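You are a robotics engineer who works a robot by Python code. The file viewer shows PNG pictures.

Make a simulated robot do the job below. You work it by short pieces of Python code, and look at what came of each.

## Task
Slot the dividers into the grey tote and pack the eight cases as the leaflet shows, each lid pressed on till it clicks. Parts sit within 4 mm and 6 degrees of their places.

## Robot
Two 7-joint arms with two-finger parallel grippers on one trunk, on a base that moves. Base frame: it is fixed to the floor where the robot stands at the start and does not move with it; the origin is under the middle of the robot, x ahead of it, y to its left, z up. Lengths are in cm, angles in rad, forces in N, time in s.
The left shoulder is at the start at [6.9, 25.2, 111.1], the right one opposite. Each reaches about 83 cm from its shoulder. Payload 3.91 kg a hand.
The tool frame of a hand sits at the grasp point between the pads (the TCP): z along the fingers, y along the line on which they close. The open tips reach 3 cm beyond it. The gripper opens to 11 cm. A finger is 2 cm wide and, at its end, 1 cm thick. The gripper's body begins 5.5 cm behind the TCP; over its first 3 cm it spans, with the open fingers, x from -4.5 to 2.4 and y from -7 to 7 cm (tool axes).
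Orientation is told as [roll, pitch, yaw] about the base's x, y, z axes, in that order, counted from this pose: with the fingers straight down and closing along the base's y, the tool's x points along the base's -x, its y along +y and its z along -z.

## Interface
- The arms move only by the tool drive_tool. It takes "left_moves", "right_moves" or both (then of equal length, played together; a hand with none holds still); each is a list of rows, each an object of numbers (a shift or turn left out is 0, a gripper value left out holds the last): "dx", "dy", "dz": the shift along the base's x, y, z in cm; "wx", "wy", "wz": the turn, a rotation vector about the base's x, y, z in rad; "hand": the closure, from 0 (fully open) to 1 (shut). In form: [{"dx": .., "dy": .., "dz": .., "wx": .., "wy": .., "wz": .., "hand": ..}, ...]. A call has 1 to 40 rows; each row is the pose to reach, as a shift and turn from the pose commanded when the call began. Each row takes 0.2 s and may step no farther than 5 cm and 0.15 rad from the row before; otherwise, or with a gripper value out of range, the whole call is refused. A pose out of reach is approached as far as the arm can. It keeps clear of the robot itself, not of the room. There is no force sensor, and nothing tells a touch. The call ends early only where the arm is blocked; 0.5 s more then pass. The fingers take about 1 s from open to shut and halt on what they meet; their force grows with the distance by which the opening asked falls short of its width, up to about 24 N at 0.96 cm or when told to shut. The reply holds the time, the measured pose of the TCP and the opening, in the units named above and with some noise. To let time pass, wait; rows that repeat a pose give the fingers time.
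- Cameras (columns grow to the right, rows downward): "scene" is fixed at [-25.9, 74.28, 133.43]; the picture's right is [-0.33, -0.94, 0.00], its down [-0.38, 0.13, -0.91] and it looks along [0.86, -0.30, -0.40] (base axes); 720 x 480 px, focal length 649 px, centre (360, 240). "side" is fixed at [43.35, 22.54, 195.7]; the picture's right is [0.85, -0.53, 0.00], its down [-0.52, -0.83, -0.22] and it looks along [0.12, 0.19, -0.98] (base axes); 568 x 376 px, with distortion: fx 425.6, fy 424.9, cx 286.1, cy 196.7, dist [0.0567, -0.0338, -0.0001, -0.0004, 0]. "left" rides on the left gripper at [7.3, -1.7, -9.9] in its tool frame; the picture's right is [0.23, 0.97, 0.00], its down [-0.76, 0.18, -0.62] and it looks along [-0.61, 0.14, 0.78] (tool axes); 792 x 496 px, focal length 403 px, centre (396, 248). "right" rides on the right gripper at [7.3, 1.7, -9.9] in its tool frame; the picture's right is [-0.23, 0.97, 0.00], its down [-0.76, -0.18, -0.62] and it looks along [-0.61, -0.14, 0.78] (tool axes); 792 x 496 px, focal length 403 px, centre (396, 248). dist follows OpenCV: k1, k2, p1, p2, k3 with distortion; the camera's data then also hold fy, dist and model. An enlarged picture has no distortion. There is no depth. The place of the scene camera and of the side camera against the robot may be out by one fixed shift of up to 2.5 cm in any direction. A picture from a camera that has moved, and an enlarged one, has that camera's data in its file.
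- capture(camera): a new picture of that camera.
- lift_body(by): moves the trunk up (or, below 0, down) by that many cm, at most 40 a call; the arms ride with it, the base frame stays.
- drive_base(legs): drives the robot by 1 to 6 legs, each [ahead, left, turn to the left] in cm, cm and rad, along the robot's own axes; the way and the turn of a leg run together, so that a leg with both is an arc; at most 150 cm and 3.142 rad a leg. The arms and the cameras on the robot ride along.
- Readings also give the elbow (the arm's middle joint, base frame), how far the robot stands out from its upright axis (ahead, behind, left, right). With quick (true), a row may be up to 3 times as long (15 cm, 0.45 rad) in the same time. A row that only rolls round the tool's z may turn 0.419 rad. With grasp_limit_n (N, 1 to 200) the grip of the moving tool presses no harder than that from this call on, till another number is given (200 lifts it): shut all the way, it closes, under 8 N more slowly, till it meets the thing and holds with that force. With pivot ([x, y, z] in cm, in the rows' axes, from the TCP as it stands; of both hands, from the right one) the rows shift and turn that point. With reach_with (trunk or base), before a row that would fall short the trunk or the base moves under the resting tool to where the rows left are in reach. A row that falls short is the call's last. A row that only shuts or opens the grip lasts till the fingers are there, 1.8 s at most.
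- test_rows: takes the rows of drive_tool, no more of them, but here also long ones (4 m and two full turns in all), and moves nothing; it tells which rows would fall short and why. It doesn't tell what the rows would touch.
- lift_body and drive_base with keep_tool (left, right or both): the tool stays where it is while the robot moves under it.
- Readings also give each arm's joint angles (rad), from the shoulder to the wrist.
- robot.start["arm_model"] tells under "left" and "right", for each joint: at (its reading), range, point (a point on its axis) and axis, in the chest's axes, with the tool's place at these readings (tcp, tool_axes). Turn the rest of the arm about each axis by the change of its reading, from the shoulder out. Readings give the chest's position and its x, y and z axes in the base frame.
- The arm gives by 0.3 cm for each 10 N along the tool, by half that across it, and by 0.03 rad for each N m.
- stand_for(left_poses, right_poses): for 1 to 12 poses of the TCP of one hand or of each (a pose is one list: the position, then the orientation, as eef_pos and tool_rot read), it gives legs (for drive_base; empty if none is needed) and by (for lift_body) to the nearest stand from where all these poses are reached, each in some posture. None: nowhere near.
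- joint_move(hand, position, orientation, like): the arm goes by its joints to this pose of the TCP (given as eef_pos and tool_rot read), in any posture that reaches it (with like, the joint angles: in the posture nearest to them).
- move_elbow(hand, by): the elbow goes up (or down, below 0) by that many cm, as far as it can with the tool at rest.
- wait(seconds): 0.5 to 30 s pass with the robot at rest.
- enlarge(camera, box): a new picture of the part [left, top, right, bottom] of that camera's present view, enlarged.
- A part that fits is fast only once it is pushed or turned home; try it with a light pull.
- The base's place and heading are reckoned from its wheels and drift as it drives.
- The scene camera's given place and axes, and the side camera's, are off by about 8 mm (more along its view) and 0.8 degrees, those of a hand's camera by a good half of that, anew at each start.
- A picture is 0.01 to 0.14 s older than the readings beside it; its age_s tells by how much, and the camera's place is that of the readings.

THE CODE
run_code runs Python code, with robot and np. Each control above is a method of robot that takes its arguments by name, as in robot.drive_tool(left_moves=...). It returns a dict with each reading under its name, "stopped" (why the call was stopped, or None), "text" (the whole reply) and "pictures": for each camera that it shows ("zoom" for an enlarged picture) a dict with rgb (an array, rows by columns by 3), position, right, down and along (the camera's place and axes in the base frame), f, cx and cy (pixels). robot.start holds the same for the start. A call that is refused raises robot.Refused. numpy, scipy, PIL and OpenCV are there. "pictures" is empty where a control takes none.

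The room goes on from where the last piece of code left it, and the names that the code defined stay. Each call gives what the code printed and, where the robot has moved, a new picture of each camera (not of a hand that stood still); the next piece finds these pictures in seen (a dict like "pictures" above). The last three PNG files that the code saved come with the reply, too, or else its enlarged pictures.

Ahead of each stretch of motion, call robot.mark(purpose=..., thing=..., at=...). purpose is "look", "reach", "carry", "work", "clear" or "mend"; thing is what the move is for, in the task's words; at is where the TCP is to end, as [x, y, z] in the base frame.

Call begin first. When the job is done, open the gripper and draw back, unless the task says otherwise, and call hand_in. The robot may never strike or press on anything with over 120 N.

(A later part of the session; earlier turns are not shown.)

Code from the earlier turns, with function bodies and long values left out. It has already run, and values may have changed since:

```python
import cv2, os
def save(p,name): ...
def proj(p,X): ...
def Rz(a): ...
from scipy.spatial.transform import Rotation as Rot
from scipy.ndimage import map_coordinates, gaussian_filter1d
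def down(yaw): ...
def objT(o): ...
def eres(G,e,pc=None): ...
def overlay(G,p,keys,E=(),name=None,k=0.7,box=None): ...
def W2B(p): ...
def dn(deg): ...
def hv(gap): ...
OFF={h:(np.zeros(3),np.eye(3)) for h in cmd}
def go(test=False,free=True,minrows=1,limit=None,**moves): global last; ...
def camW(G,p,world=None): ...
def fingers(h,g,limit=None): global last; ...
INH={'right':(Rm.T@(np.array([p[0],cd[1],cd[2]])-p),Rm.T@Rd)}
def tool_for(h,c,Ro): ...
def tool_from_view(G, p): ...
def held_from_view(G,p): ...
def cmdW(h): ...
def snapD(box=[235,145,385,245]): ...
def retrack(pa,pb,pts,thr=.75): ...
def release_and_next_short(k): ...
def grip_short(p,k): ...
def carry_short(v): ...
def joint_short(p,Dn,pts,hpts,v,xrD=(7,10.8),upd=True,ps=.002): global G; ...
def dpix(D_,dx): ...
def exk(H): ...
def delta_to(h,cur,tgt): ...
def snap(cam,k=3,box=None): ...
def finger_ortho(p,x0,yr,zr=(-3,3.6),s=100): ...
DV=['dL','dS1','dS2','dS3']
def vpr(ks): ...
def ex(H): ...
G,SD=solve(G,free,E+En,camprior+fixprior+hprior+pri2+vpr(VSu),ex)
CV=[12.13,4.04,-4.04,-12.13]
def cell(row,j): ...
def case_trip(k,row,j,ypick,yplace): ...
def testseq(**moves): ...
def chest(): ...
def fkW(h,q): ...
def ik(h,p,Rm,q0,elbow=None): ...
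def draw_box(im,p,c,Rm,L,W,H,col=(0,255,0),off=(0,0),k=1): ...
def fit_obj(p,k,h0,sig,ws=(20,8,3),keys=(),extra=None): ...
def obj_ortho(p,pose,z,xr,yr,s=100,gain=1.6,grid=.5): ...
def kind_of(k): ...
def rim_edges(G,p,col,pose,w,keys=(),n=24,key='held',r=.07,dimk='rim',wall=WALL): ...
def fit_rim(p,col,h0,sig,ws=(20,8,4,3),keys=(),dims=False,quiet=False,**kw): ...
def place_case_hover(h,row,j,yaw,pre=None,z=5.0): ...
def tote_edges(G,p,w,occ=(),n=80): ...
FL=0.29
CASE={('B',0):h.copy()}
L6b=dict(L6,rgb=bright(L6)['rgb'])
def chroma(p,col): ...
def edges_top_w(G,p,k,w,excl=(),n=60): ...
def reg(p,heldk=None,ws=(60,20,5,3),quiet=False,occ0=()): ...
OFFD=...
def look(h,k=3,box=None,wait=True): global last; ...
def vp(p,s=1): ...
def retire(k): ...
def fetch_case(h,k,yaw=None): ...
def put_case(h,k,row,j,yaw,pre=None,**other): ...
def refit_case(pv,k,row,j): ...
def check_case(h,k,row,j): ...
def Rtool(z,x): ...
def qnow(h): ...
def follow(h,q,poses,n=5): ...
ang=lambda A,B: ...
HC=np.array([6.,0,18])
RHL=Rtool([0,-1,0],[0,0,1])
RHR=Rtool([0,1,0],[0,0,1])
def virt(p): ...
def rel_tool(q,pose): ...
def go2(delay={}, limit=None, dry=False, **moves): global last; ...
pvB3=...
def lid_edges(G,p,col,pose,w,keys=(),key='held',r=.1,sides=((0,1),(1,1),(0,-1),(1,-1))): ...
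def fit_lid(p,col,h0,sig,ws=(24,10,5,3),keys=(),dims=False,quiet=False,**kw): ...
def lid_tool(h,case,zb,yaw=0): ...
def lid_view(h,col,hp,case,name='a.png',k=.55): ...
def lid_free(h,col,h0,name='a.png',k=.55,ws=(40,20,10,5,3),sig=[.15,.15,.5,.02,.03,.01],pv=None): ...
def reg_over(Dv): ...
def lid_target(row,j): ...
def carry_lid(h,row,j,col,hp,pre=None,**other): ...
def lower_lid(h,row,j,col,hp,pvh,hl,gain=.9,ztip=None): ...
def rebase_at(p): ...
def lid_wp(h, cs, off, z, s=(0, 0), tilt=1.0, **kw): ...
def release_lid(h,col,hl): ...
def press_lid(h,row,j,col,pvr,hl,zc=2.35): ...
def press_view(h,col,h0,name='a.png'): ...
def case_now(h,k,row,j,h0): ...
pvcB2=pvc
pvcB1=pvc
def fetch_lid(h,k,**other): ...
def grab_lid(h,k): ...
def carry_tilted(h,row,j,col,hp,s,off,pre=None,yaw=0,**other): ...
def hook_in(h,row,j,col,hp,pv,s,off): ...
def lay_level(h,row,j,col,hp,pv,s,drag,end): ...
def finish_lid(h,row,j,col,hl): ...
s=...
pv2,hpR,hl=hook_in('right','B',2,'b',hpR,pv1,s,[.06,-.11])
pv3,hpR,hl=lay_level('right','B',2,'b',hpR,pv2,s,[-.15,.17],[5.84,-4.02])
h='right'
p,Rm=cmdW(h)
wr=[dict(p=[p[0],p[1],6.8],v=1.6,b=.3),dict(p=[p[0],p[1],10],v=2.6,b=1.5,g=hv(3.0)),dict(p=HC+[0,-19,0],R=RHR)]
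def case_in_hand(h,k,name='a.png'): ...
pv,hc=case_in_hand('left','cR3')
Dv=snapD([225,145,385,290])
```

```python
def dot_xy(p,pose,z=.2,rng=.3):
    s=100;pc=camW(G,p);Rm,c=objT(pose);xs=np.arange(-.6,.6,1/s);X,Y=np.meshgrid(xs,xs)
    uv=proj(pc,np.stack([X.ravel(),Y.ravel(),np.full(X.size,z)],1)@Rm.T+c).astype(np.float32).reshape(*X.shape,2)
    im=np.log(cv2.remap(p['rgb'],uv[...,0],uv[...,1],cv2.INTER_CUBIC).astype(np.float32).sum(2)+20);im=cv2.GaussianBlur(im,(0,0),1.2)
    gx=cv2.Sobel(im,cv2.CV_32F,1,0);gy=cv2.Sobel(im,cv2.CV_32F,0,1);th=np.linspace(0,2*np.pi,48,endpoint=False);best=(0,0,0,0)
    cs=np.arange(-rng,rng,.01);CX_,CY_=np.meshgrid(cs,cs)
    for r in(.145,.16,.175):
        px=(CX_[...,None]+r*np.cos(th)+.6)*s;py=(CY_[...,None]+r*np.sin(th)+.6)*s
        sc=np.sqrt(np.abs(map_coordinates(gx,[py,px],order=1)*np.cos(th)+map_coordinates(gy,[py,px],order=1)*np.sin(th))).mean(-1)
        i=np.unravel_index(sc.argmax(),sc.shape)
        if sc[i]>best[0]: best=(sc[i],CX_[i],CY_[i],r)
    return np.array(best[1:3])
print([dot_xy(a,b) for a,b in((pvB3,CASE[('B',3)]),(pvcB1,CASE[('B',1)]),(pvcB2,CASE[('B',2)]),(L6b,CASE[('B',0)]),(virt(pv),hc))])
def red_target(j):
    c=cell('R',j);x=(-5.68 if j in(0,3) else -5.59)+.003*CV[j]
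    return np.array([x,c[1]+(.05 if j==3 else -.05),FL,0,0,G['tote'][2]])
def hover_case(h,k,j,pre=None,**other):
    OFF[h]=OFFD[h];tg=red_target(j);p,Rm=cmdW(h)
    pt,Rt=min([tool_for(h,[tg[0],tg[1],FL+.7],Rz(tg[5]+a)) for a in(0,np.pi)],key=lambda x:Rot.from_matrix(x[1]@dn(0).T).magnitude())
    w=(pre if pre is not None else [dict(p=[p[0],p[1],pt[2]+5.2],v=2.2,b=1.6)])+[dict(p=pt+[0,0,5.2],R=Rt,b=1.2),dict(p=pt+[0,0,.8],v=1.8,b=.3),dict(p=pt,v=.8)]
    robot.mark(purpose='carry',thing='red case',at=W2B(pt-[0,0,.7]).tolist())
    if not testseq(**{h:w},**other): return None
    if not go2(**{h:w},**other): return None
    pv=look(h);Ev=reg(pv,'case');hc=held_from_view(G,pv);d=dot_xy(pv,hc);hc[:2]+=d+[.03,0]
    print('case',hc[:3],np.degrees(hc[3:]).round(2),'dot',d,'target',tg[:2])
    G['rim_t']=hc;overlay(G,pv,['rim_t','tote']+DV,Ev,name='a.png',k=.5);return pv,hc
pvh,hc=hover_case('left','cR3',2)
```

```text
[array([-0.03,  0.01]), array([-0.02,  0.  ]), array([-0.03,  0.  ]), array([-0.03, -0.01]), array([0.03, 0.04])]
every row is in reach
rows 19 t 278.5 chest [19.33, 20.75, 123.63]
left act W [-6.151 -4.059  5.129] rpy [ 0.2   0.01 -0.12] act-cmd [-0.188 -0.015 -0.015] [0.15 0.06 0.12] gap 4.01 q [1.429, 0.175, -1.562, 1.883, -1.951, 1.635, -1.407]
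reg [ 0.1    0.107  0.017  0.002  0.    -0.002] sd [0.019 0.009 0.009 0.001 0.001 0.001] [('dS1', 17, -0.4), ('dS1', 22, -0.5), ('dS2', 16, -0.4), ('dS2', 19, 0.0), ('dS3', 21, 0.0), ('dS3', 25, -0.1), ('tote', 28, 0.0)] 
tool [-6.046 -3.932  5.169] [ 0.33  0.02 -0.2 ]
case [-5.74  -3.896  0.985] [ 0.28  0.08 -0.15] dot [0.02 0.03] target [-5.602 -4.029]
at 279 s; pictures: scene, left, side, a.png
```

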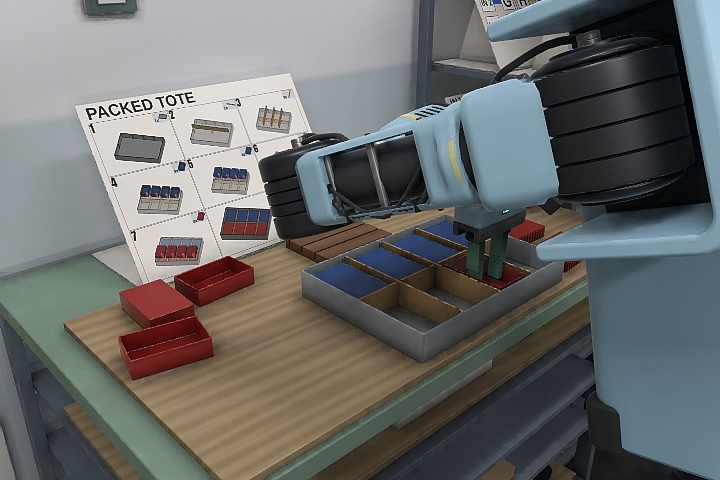

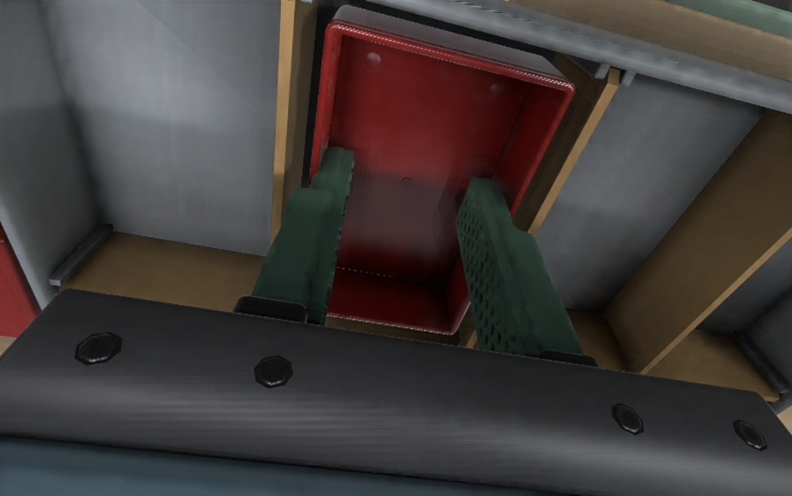

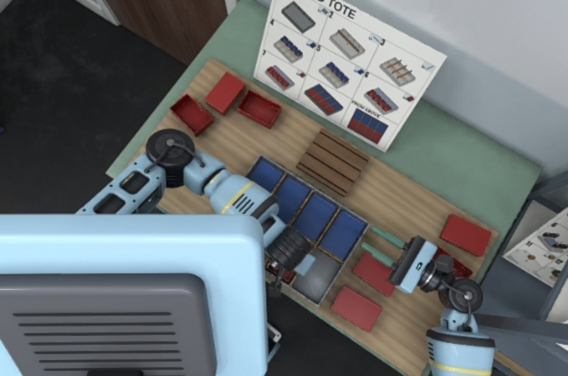

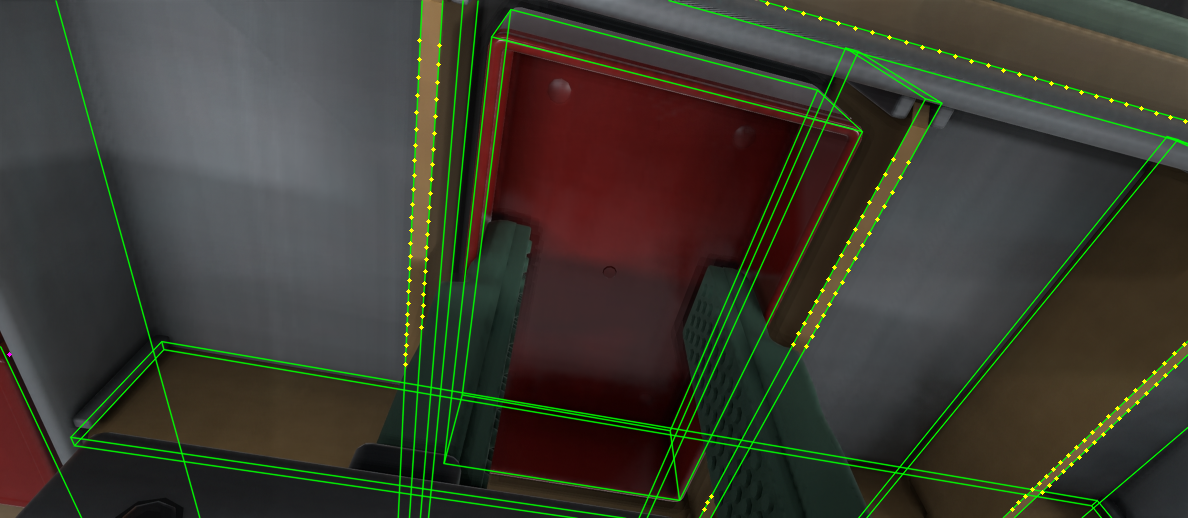

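```python
def red_now(h,k,j,h0,pv=None):
    if pv is None: pv=look(h)
    Ev=reg(pv);best=None
    for dx in(-.1,0,.1):
        hp_,Eh=fit_rim(pv,'r',np.r_[h0[0]+dx,h0[1],FL,0,0,h0[5]],[.3,.2,.1,.001,.001,.01],keys=DV+['tote'],ws=(12,8,5,3),quiet=True)
        sc=sum((abs(eres(G,e))<.7).sum() for e in Eh)
        if best is None or sc>best[0]: best=(sc,hp_,Eh)
    sc,hp_,Eh=best;G['held']=hp_.copy();c=np.r_[hp_[:2],FL-.008,0,0,hp_[5]];d=dot_xy(pv,c);c[:2]+=d+[.027,0]
    print('rim',hp_[:3],np.degrees(hp_[5]).round(2),'by dot',c[:2],'target',red_target(j)[:2],[(len(e['q']),float(np.median(eres(G,e)).round(1))) for e in Eh])
    CASE[('R',j)]=c.copy();G[k]=c.copy()
    save(np.hstack([cv2.resize(overlay(G,pv,[],Ev+Eh,k=.4),(950,414)),cv2.resize(obj_ortho(pv,c,.2,(-5.6,5.6),(-4,4),s=51.8,gain=1.8),(580,414))]),'a.png')
    return pv
def set_case(h,k,j,hc):
    tg=red_target(j);d=np.r_[tg[:2]-hc[:2],0]*.9;p,Rm=cmdW(h);dz=FL-.06-hc[2]
    go(**{h:[dict(p=p+d+[0,0,dz*.4],v=.25,b=.1),dict(p=p+d+[0,0,dz],v=.25)]})
    robot.mark(purpose='clear',thing='red case',at=W2B(p+[0,0,5]).tolist())
    fingers(h,hv(3.0));return red_now(h,k,j,tg)
PVR={2:set_case('left','cR3',2,hc)}
```

```text
rows 5 t 280.3 chest [19.34, 20.75, 123.63]
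left act W [-6.01  -4.222  4.442] rpy [ 0.37 -0.05 -0.01] act-cmd [-0.17  -0.057  0.052] [0.32 0.01 0.23] gap 4.01 q [1.422, 0.169, -1.573, 1.866, -1.963, 1.623, -1.415]
left act W [-5.997 -4.216  4.441] rpy [ 0.37 -0.04 -0.  ] act-cmd [-0.158 -0.052  0.052] [0.32 0.01 0.24] gap 3.0 q [1.421, 0.169, -1.573, 1.866, -1.963, 1.623, -1.415]
reg [ 0.103  0.113 -0.016  0.     0.001 -0.003] sd [0.019 0.009 0.009 0.001 0.001 0.001] [('dS1', 13, -0.5), ('dS1', 15, -0.4), ('dS2', 21, -0.1), ('dS2', 19, -0.2), ('dS3', 30, -0.1), ('dS3', 28, -0.1), ('tote', 24, 0.0)] 
tool [-5.902 -4.133  4.418] [ 0.38  0.02 -0.18]
rim [-5.693 -4.111  0.269] -0.13 by dot [-5.686 -4.111] target [-5.602 -4.029] [(16, 0.4), (11, -0.6), (24, 0.1), (12, -0.5)]
at 281 s; pictures: scene, left, side, a.png
```

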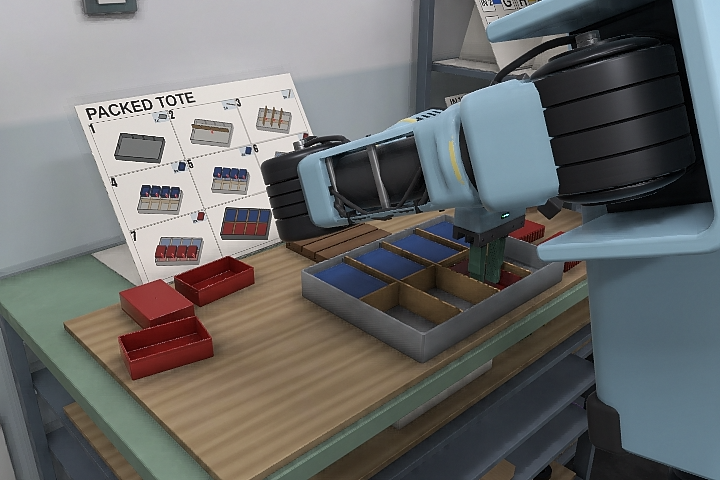

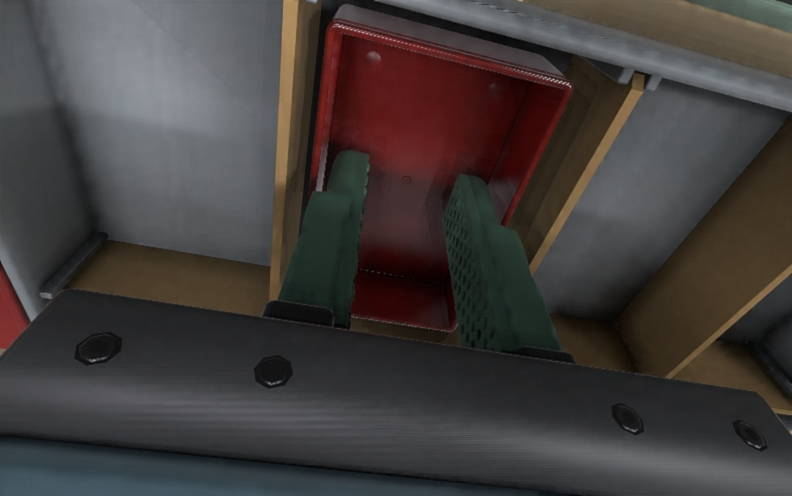

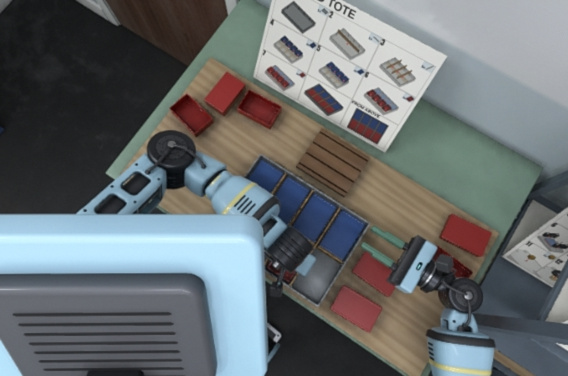

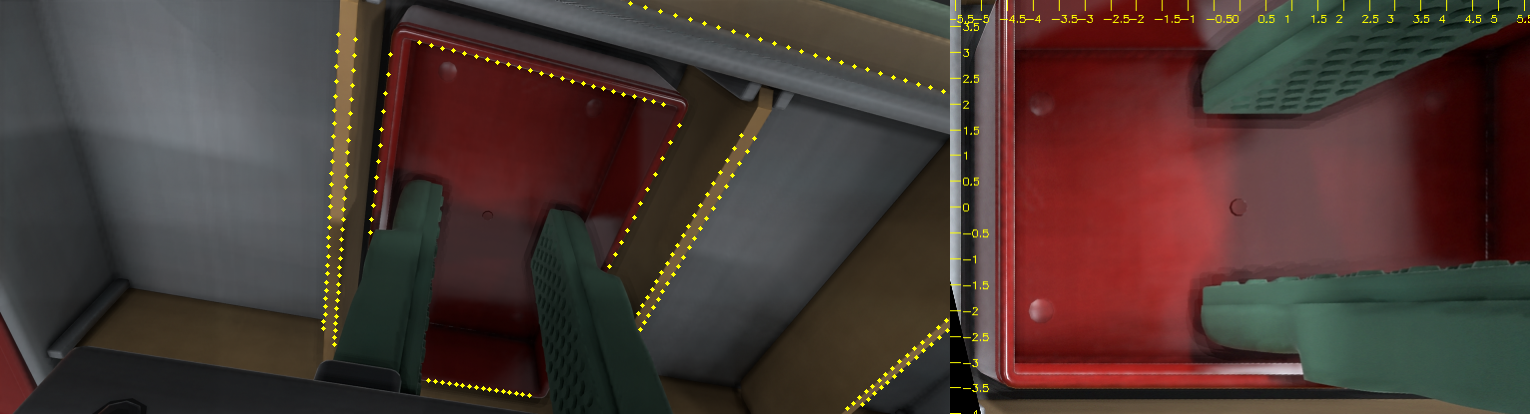

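```python
def fetch_case2(h,k,**other):
    OFF[h]=OFFD[h];x,y,a=G[k];p,Rm=cmdW(h)
    robot.mark(purpose='reach',thing='red case',at=W2B([x,y,4.0]).tolist())
    w=[dict(p=[p[0],p[1],9.6],g=hv(3.0),v=2.6,b=1.5),dict(p=[x,y,8.6],R=down(a),g=hv(3.0),b=2),dict(p=[x,y,4.0],v=2.0)]
    if not testseq(**{h:w}): return None
    if not go2(**{h:w},**other): return None
    fingers(h,hv(4.45));pv,hc=case_in_hand(h,k,name='b.png');retire(k);return hc
hc=fetch_case2('left','cR2')
if hc is not None and abs(hc[0])<.45 and abs(hc[2]+4.12)<.25: pvh,hc=hover_case('left','cR2',1)
```

```text
every row is in reach
rows 16 t 285.0 chest [19.34, 20.75, 123.63]
left act W [11.474 38.438  3.95 ] rpy [-0.05  0.03 77.39] act-cmd [-0.003  0.031 -0.02 ] [-0.04 -0.04  0.05] gap 3.0 q [1.333, 1.035, -1.276, 1.555, -1.81, 1.438, -1.253]
left act W [11.47  38.442  3.95 ] rpy [-0.07  0.02 77.39] act-cmd [-0.007  0.035 -0.02 ] [-0.04 -0.06  0.04] gap 4.0 q [1.333, 1.035, -1.276, 1.555, -1.812, 1.438, -1.251]
in hand [ 0.177 -0.006 -4.27 ] [0.14 0.21 0.03] [(21, 0.1), (14, -0.1), (24, 0.0), (11, -0.1)]
every row is in reach
rows 18 t 294.8 chest [19.33, 20.74, 123.64]
left act W [-5.988  3.808  5.069] rpy [ 0.04 -0.18  0.01] act-cmd [-0.117 -0.231 -0.16 ] [0.19 0.03 0.22] gap 4.0 q [1.405, 0.417, -1.539, 2.08, -1.97, 1.635, -1.457]
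reg [ 0.058  0.112  0.099  0.001 -0.002 -0.002] sd [0.018 0.006 0.009 0.    0.001 0.001] [('dS1', 18, -0.3), ('dS1', 17, 0.2), ('dS2', 17, -0.9), ('dS2', 23, -1.4), ('dS3', 15, -0.2), ('dS3', 3, 0.1), ('tote', 41, 0.2)] 
tool [-5.909  3.917  5.183] [ 0.12 -0.29 -0.12]
case [-5.64   3.949  0.915] [ 0.26 -0.08 -0.1 ] dot [0.04 0.03] target [-5.578  4.051]
at 295 s; pictures: scene, left, side, b.png, a.png
```

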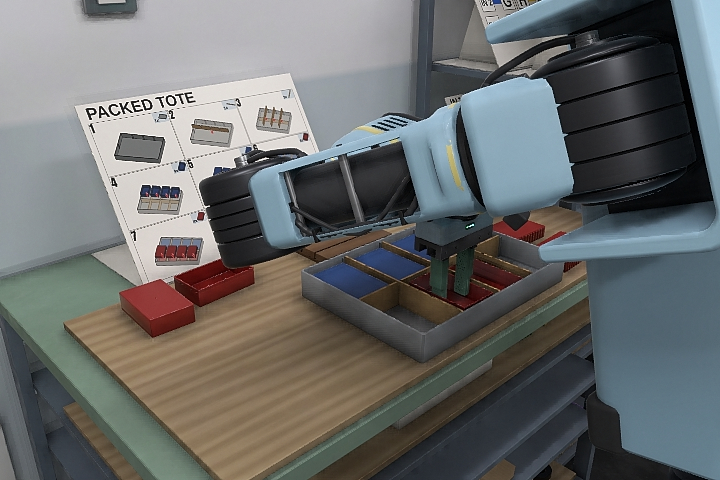

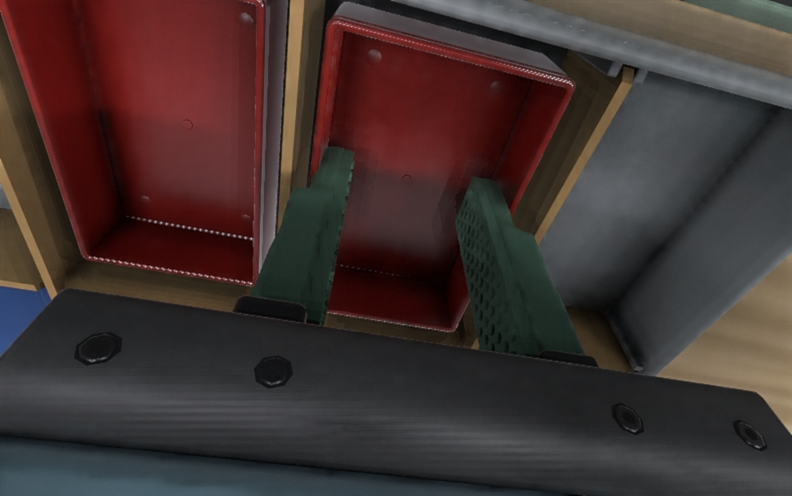

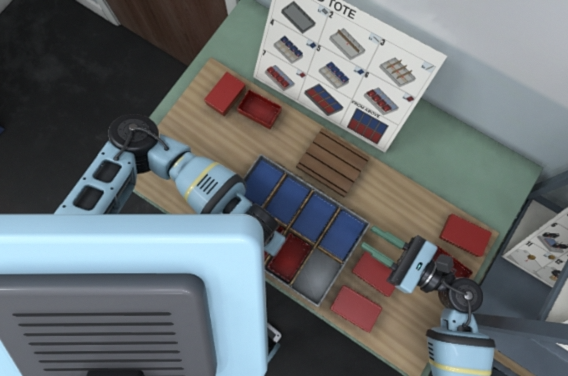

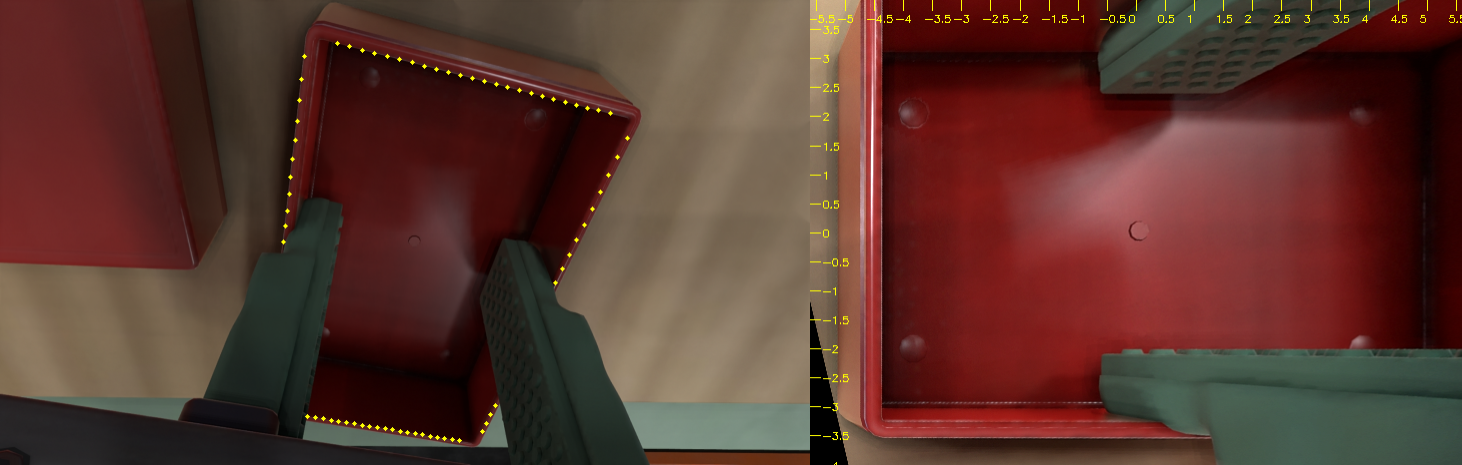

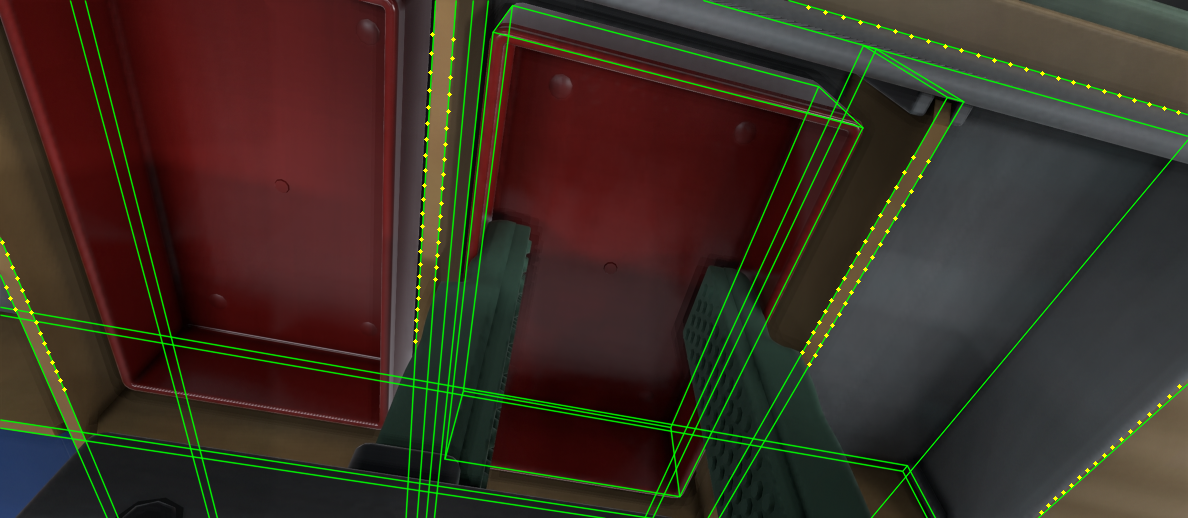

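```python
def refit_hover(pv,hc):
    hp_,Eh=fit_rim(pv,'r',hc+[-.05,0,.1,0,0,0],[.3,.2,.2,.003,.003,.01],keys=DV+['tote'],ws=(10,6,4,3));d=dot_xy(pv,hp_);print('dot',d)
    hp_[:2]+=d+[.027,0];return hp_
hc2=refit_hover(pvh,hc)
PVR[1]=set_case('left','cR2',1,hc2)
```

```text
rim [-5.748  3.92   1.079] [ 0.12 -0.04 -0.2 ] [10.169  6.453  2.74 ] [((0, 1, np.False_), 20, np.float64(-0.0)), ((1, 1, np.False_), 14, np.float64(-0.0)), ((0, -1, np.True_), 24, np.float64(0.0)), ((1, -1, np.False_), 11, np.float64(0.0))]
dot [-0.01  0.01]
rows 6 t 296.5 chest [19.32, 20.74, 123.64]
left act W [-6.008  4.107  4.342] rpy [ 0.06 -0.12  0.05] act-cmd [-0.276 -0.041 -0.038] [0.21 0.09 0.26] gap 4.0 q [1.395, 0.424, -1.55, 2.073, -1.984, 1.621, -1.468]
left act W [-6.002  4.111  4.336] rpy [ 0.05 -0.08  0.06] act-cmd [-0.27  -0.037 -0.044] [0.2  0.13 0.27] gap 3.01 q [1.395, 0.424, -1.55, 2.073, -1.984, 1.621, -1.468]
reg [ 0.169  0.05   0.073  0.001 -0.001 -0.003] sd [0.016 0.007 0.009 0.001 0.001 0.001] [('dS1', 20, -0.2), ('dS1', 18, 0.0), ('dS2', 35, -0.2), ('dS2', 29, -0.3), ('dS3', 4, -0.4), ('tote', 35, 0.1)] 
tool [-5.821  4.139  4.419] [ 0.12 -0.14 -0.13]
rim [-5.664  4.155  0.28 ] -0.12 by dot [-5.657  4.155] target [-5.578  4.051] [(16, 0.5), (11, -0.7), (24, 0.1), (12, -0.4)]
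at 298 s; pictures: scene, left, side, a.png
```

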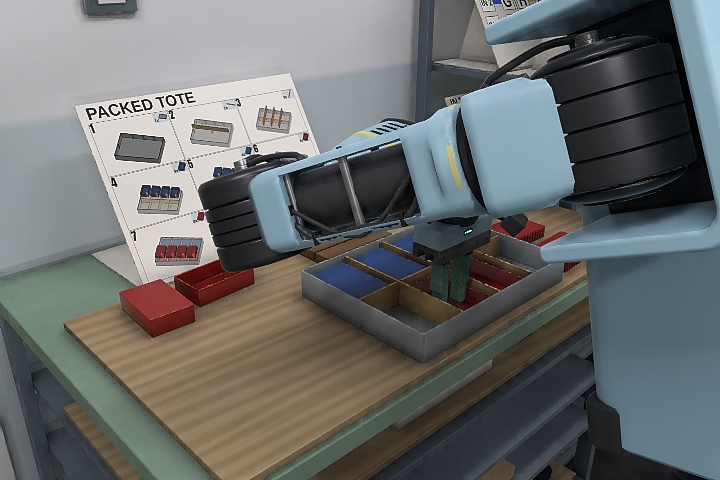

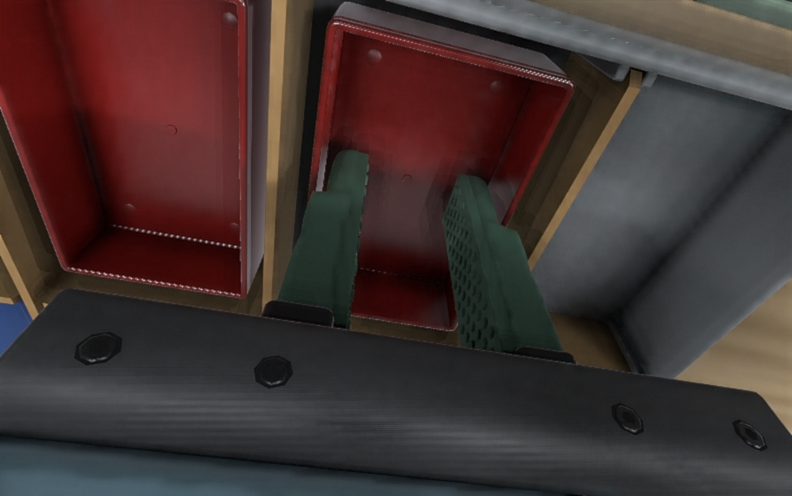

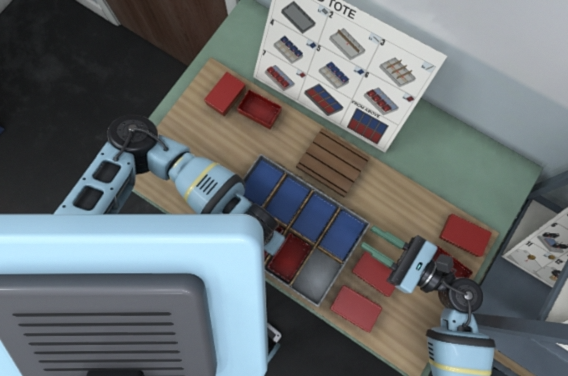

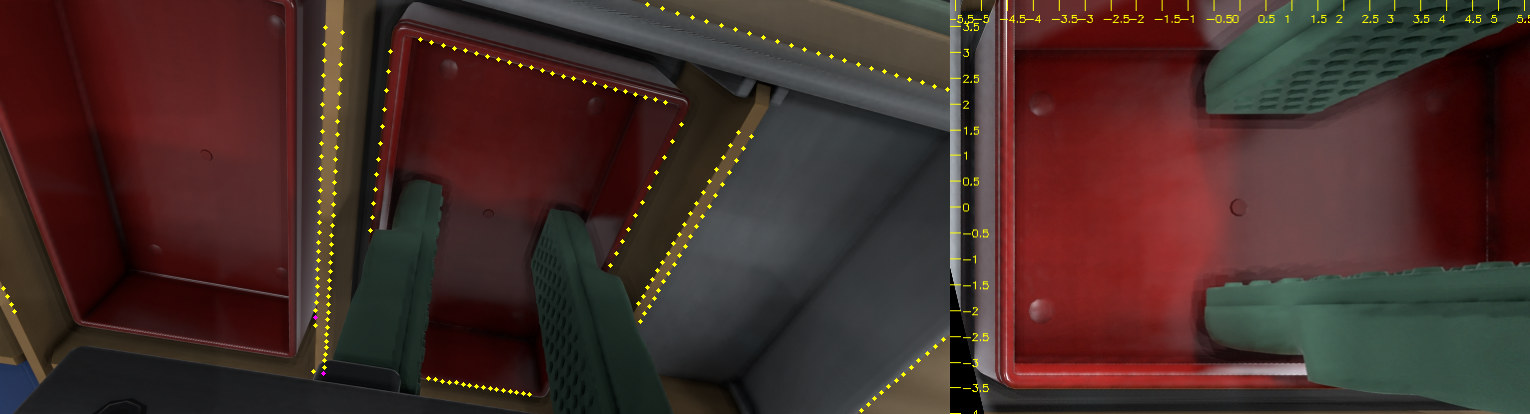

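```python
hc=fetch_case2('left','cR1')
if hc is not None and abs(hc[0])<.45 and abs(hc[2]+4.12)<.3:
    t,Rr=INH['left'];INH['left']=(t+[.07,0,-.13],Rr)
    pvh,hc=hover_case('left','cR1',0);hc2=refit_hover(pvh,hc)
```

```text
every row is in reach
rows 18 t 301.5 chest [19.34, 20.75, 123.64]
left act W [22.679 24.134  4.005] rpy [ 0.11  0.1  94.01] act-cmd [-0.186 -0.106  0.035] [-0.11  0.1  -0.03] gap 3.01 q [1.463, 0.49, -1.285, 1.007, -1.89, 1.499, -0.976]
left act W [22.669 24.145  4.035] rpy [ 0.06  0.09 94.01] act-cmd [-0.196 -0.094  0.065] [-0.09  0.06 -0.04] gap 3.99 q [1.463, 0.49, -1.285, 1.009, -1.892, 1.497, -0.976]
in hand [-0.087 -0.005 -4.051] [-0.05 -0.48 -0.12] [(21, -0.1), (15, 0.3), (24, -0.1), (11, 0.3)]
every row is in reach
rows 20 t 311.5 chest [19.33, 20.75, 123.64]
left act W [-5.745 12.29   4.849] rpy [ 0.22  0.49 -0.14] act-cmd [-0.191  0.177 -0.031] [ 0.17  0.01 -0.08] gap 3.99 q [1.36, 0.686, -1.492, 2.211, -1.974, 1.613, -1.6]
reg [ 0.208  0.022  0.073  0.001 -0.    -0.002] sd [0.07  0.011 0.01  0.001 0.002 0.001] [('dS1', 23, -0.1), ('dS1', 27, -0.1), ('dS2', 8, -0.0), ('tote', 19, 0.0)] 
tool [-5.542 12.298  4.947] [ 0.26  0.46 -0.26]
case [-5.54  12.281  1.027] [ 0.2  -0.02 -0.39] dot [ 0.16 -0.03] target [-5.644 12.141]
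rim [-5.546 12.304  0.909] [ 0.05 -0.08 -0.38] [10.169  6.453  2.74 ] [((0, 1, np.False_), 20, np.float64(-0.1)), ((1, 1, np.False_), 12, np.float64(0.2)), ((0, -1, np.True_), 24, np.float64(-0.0)), ((1, -1, np.False_), 11, np.float64(0.1))]
dot [0.05 0.  ]
at 312 s; pictures: scene, left, side, b.png, a.png
```

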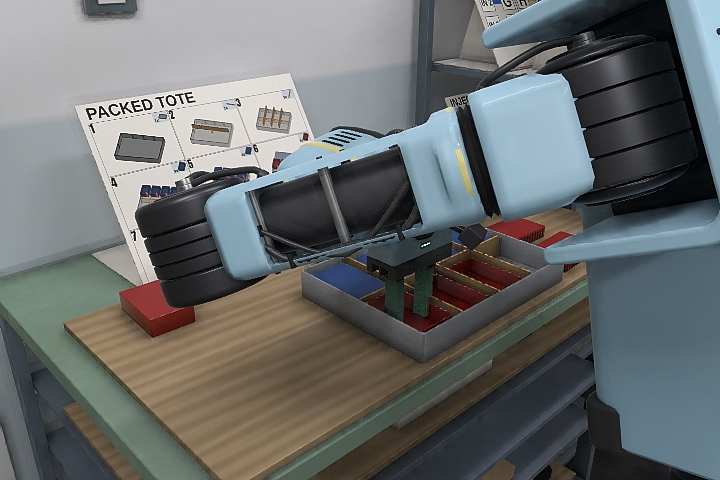

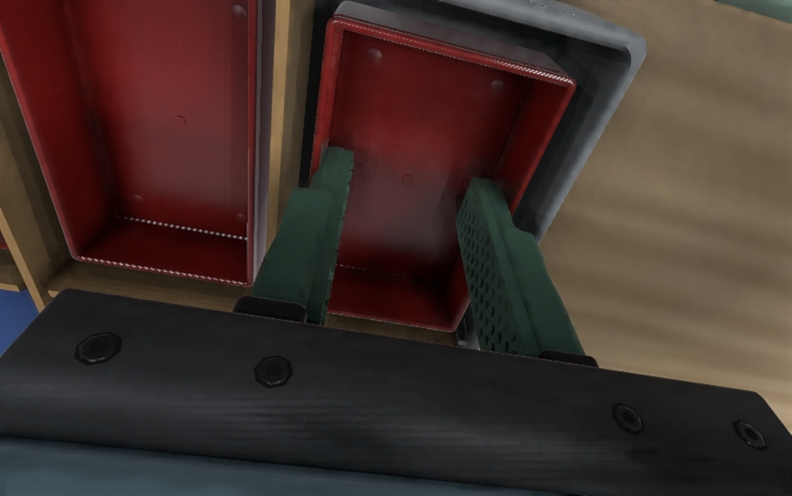

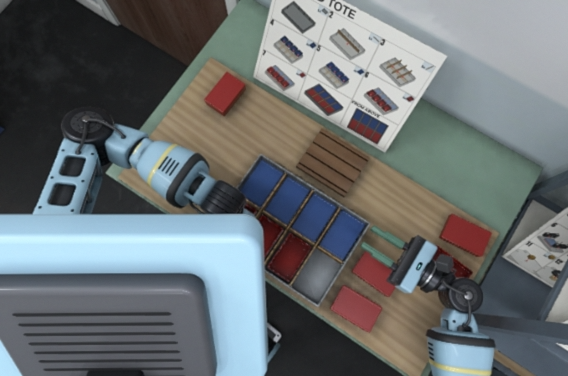

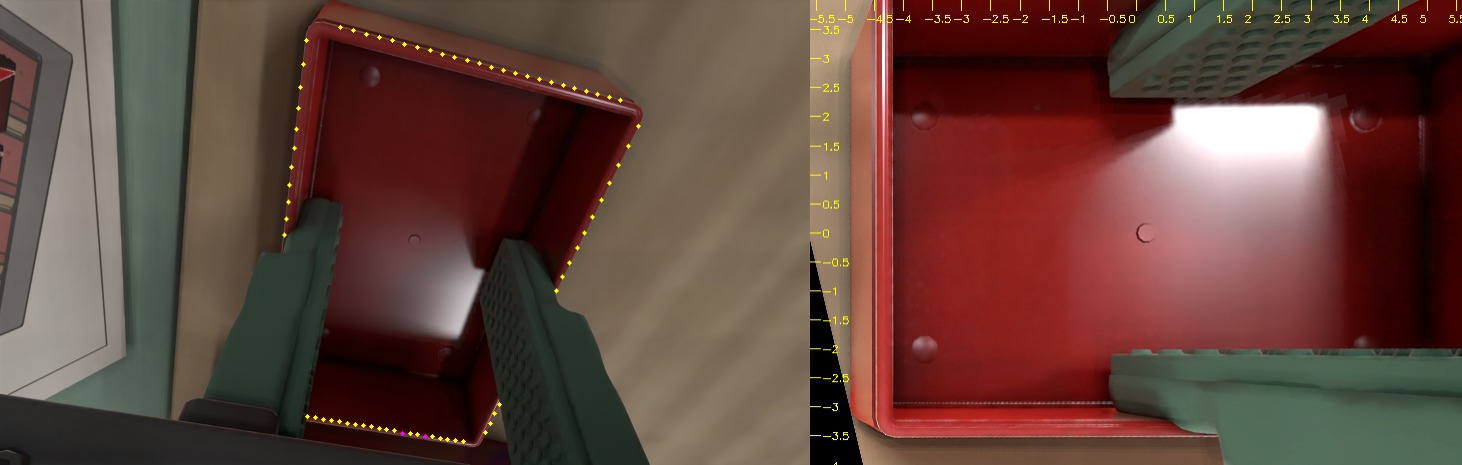

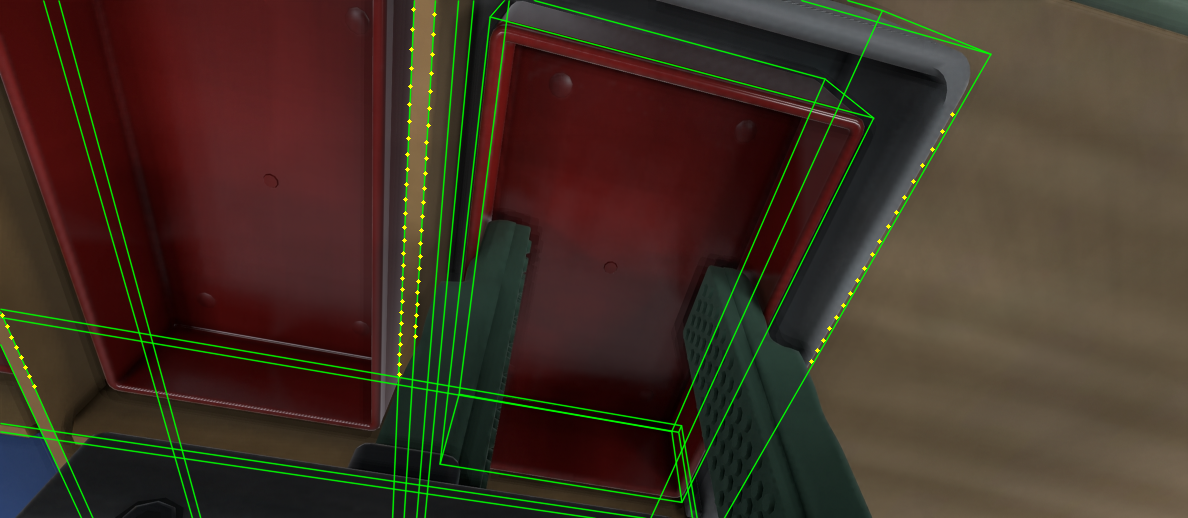

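```python
def tie_x(p,keys,rng=.35):
    # shift the view in x so that the floor marks of open neighbour cases lie where they were measured
    ds=[]
    for k in keys:
        d=dot_xy(p,CASE[k],rng=rng);ds.append(d[0]+.027);print('tie',k,d)
    G[p['vk']][0]-=np.mean(ds);p['v0']=G[p['vk']].copy();return np.mean(ds)
tie_x(pvh,[('R',1)])
hp_=None;best=None
for dx in(-.2,-.1,0,.1,.2):
    a,Eh=fit_rim(pvh,'r',hc2+[dx,0,.05,0,0,0],[.3,.2,.2,.003,.003,.01],keys=DV+['tote'],ws=(8,6,4,3),quiet=True);d=dot_xy(pvh,a)
    print(a[:3],np.degrees(a[3:]).round(2),d)
    if best is None or abs(d[0]+.02)<best[0]: best=(abs(d[0]+.02),a,d)
hc2=best[1].copy();hc2[:2]+=best[2]+[.027,0];print(hc2,tool_from_view(G,pvh)[0],red_target(0))
```

```text
tie ('R', 1) [ 0.04 -0.05]
[-5.614 12.297  0.911] [-0.07 -0.07 -0.43] [0.05 0.01]
[-5.614 12.297  0.911] [-0.07 -0.07 -0.43] [0.05 0.01]
[-5.528 12.304  0.867] [ 0.03  0.58 -0.38] [-0.02  0.01]
[-5.37  12.295  0.885] [ 0.05  0.21 -0.56] [-0.19  0.01]
[-5.27  12.291  0.886] [ 0.05  0.18 -0.6 ] [-0.29  0.01]
[-5.521 12.314  0.867  0.001  0.01  -0.007] [-5.609 12.298  4.947] [-5.644 12.141  0.29   0.     0.    -0.003]
at 312 s; pictures: none, as the robot has not moved
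```

```python
def red_now(h,k,j,h0,pv=None,tie=None):
    if pv is None: pv=look(h)
    Ev=reg(pv)
    if tie: tie_x(pv,tie)
    c=np.r_[h0[:2],FL-.008,0,0,h0[5]];d=dot_xy(pv,c,rng=.38);c[:2]+=d+[.027,0]
    hp_,Eh=fit_rim(pv,'r',c,[.05,.05,.1,.001,.001,.01],keys=DV+['tote'],ws=(6,5,3),quiet=True);c[5]=hp_[5]
    print('rim',hp_[:3],np.degrees(hp_[5]).round(2),'by dot',c[:2],'target',red_target(j)[:2],[(len(e['q']),float(np.median(eres(G,e)).round(1))) for e in Eh])
    CASE[('R',j)]=c.copy();G[k]=c.copy()
    save(np.hstack([cv2.resize(overlay(G,pv,[],Ev+Eh,k=.4),(950,414)),cv2.resize(obj_ortho(pv,c,.2,(-5.6,5.6),(-4,4),s=51.8,gain=1.8),(580,414))]),'a.png')
    return pv
def set_case(h,k,j,hc,tg=None,tie=None):
    tg=red_target(j) if tg is None else tg;d=np.r_[tg[:2]-hc[:2],0]*.8;p,Rm=cmdW(h);dz=FL-.06-hc[2]
    go(**{h:[dict(p=p+d+[0,0,dz*.4],v=.25,b=.1),dict(p=p+d+[0,0,dz],v=.25)]})
    robot.mark(purpose='clear',thing='red case',at=W2B(p+[0,0,5]).tolist())
    fingers(h,hv(3.0));return red_now(h,k,j,tg,tie=tie)
tg=red_target(0)+[0,.05,0,0,0,0]
PVR[0]=set_case('left','cR1',0,hc2,tg=tg,tie=[('R',1)])
```

```text
rows 5 t 313.3 chest [19.33, 20.73, 123.64]
left act W [-5.856 12.012  4.249] rpy [ 0.05  0.21 -0.16] act-cmd [-0.203 -0.002  0.006] [-0.   -0.27 -0.09] gap 3.99 q [1.349, 0.679, -1.501, 2.208, -1.995, 1.604, -1.597]
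left act W [-5.867 12.148  4.221] rpy [ 0.03  0.11 -0.11] act-cmd [-0.215  0.134 -0.022] [-0.02 -0.36 -0.04] gap 3.04 q [1.346, 0.679, -1.503, 2.208, -1.998, 1.602, -1.597]
reg [ 0.145 -0.079  0.029  0.002  0.001 -0.002] sd [0.021 0.011 0.01  0.001 0.001 0.001] [('dS1', 31, -0.3), ('dS1', 29, -0.1), ('dS2', 3, 0.4), ('tote', 25, 0.0)] 
tool [-5.709 12.061  4.277] [ 0.13  0.17 -0.25]
tie ('R', 1) [-0.02 -0.05]
rim [-5.607 12.064  0.291] -0.32 by dot [-5.597 12.061] target [-5.644 12.141] [(16, 0.4), (11, -0.5), (24, 0.1), (12, -0.4)]
at 314 s; pictures: scene, left, side, a.png
```

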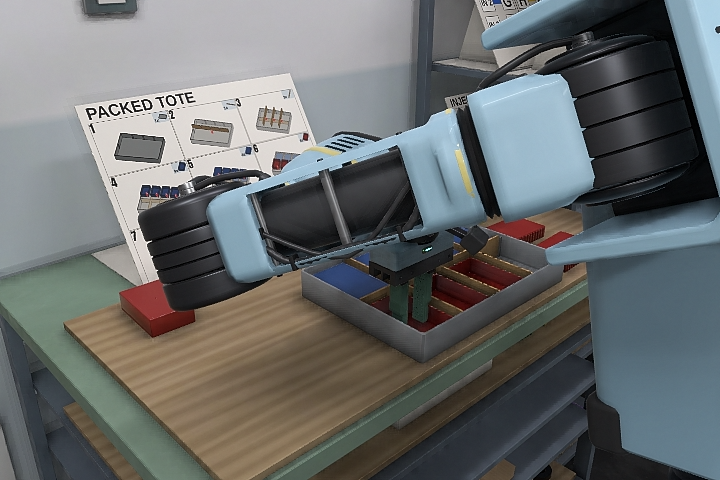

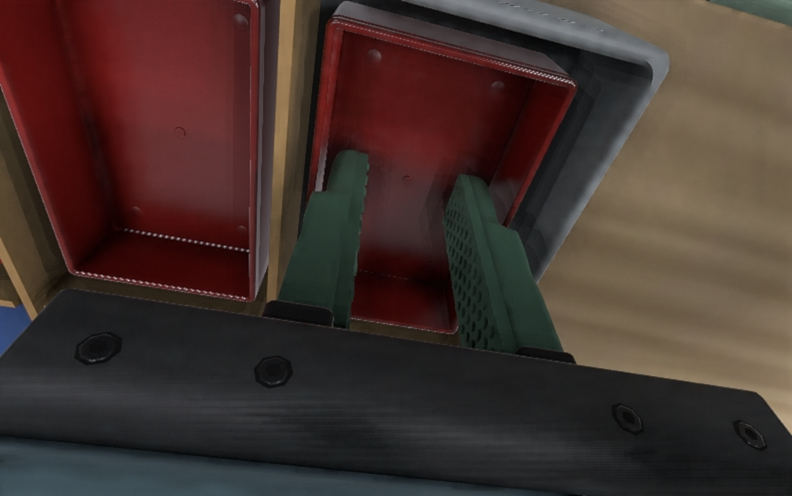

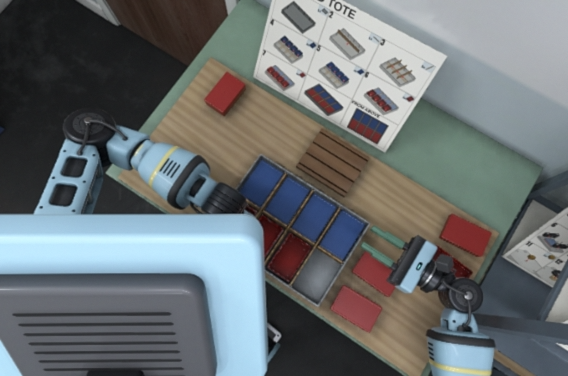

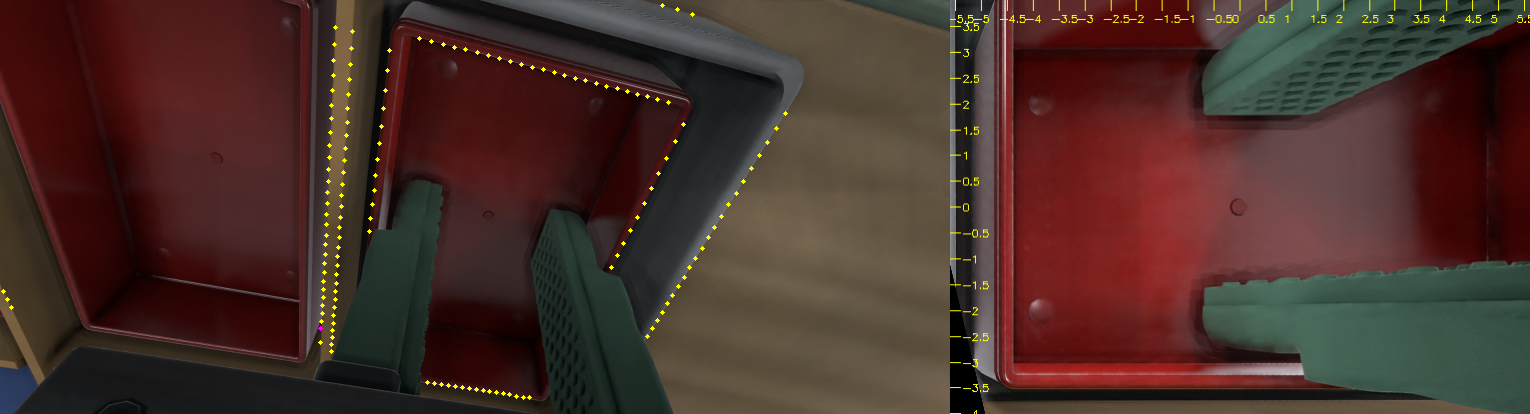

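```python
h='left';OFF[h]=OFFD[h];p,Rm=cmdW(h);x,y,a=G['cR_flip']
robot.mark(purpose='reach',thing='upside-down red case',at=W2B([x,y,4.0]).tolist())
w=[dict(p=[p[0],p[1],9.8],g=hv(3.0),v=2.6,b=1.5),dict(p=[x,y,9.0],R=down(a),g=hv(8.0),b=2),dict(p=[x,y,4.0],v=2.0)]
if testseq(left=w):
    go(left=w)
    fingers(h,hv(5.9))
    pv=look(h,box=[100,0,700,345],wait=False)
    overlay(G,pv,['cR_flip'],name='a.png',k=.4)
```

```text
every row is in reach
rows 14 t 317.6 chest [19.33, 20.75, 123.64]
left act W [21.296 34.392  3.944] rpy [-0.16 -0.11 -1.68] act-cmd [-0.101 -0.039 -0.026] [-0.16 -0.11  0.  ] gap 7.97 q [1.478, 0.7, -1.353, 1.061, -1.792, 1.44, -2.786]
left act W [21.305 34.379  3.947] rpy [-0.15 -0.13 -1.69] act-cmd [-0.092 -0.052 -0.023] [-0.15 -0.13 -0.01] gap 6.37 q [1.478, 0.7, -1.353, 1.061, -1.792, 1.44, -2.786]
at 318 s; pictures: scene, left, side, a.png
```

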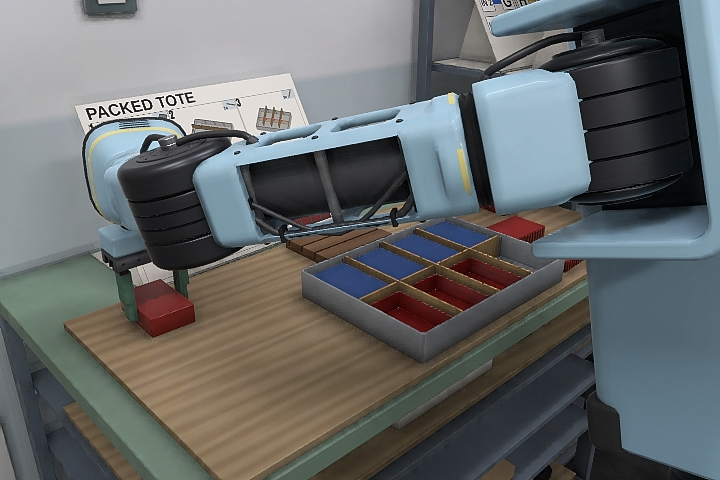

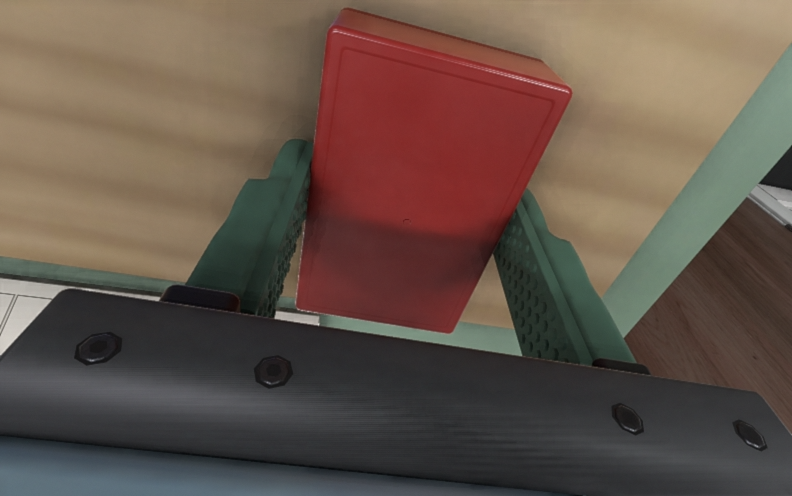

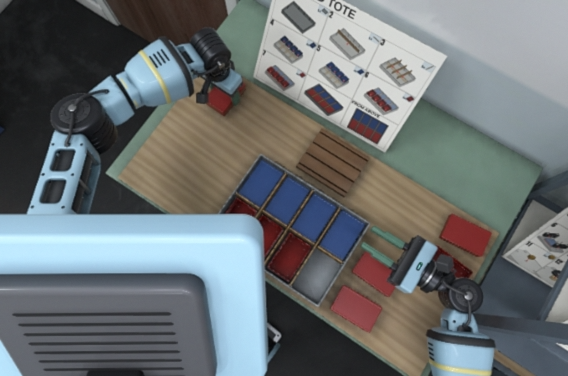

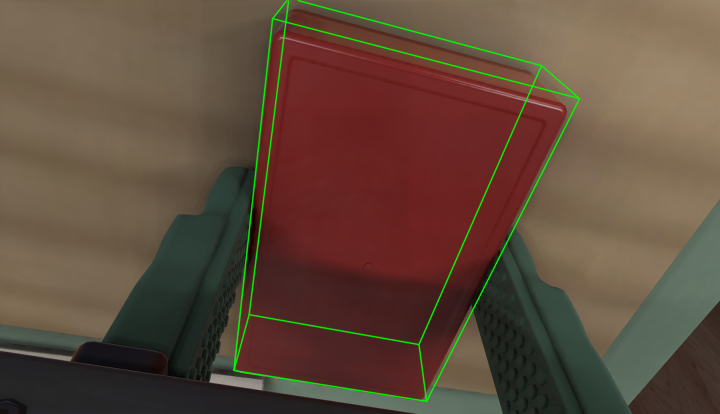

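```python
retire('cR_flip')
pl,Rl=cmdW('left');OFF['right']=OFFD['right']
wl=[dict(p=pl+[0,0,6.5],v=2.4,b=2.5),dict(p=HC+[0,2.6,0],R=RHL)]
wr=[dict(p=HC+[-.05,-5.8,-.25],R=RHR,g=hv(3.0),v=2.0,b=1),dict(p=HC+[-.05,-2.6,-.25],v=1.3)]
nl=len(go2(left=wl,dry=True)['left']);nr=len(go2(right=wr,dry=True)['right']);dl=nl-nr+4
s_=go2(left=wl,right=wr,delay={'right':dl},dry=True)
for (pa,RA,_),(pb,RB,_) in list(zip(s_['left'],s_['right']))[-9:]:
    co=np.array([[sx*5.1,sy*3.25,z] for sx in(-1,1) for sy in(-1,1) for z in(1.26,4.0)])@RA.T+pa
    print(pa.round(1),'case ymin',co[:,1].min().round(1),'right tip y',(pb[1]+3).round(1),np.degrees(Rot.from_matrix(RA@RHL.T).magnitude()).round(1))
okp=testseq(left=wl,right=wr)
```

```text
[ 9.   8.7 16.6] case ymin 3.1 right tip y -11.6 23.4
[ 8.   6.8 17. ] case ymin 1.6 right tip y -9.6 15.8
[ 7.1  4.8 17.5] case ymin 0.1 right tip y -7.7 8.3
[ 6.3  3.2 17.9] case ymin -1.0 right tip y -5.8 2.3
[ 6.   2.6 18. ] case ymin -1.4 right tip y -3.9 0.0
[ 6.   2.6 18. ] case ymin -1.4 right tip y -2.2 0.0
[ 6.   2.6 18. ] case ymin -1.4 right tip y -1.0 0.0
[ 6.   2.6 18. ] case ymin -1.4 right tip y 0.0 0.0
[ 6.   2.6 18. ] case ymin -1.4 right tip y 0.4 0.0
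every row is in reach
at 318 s; pictures: scene, side
```

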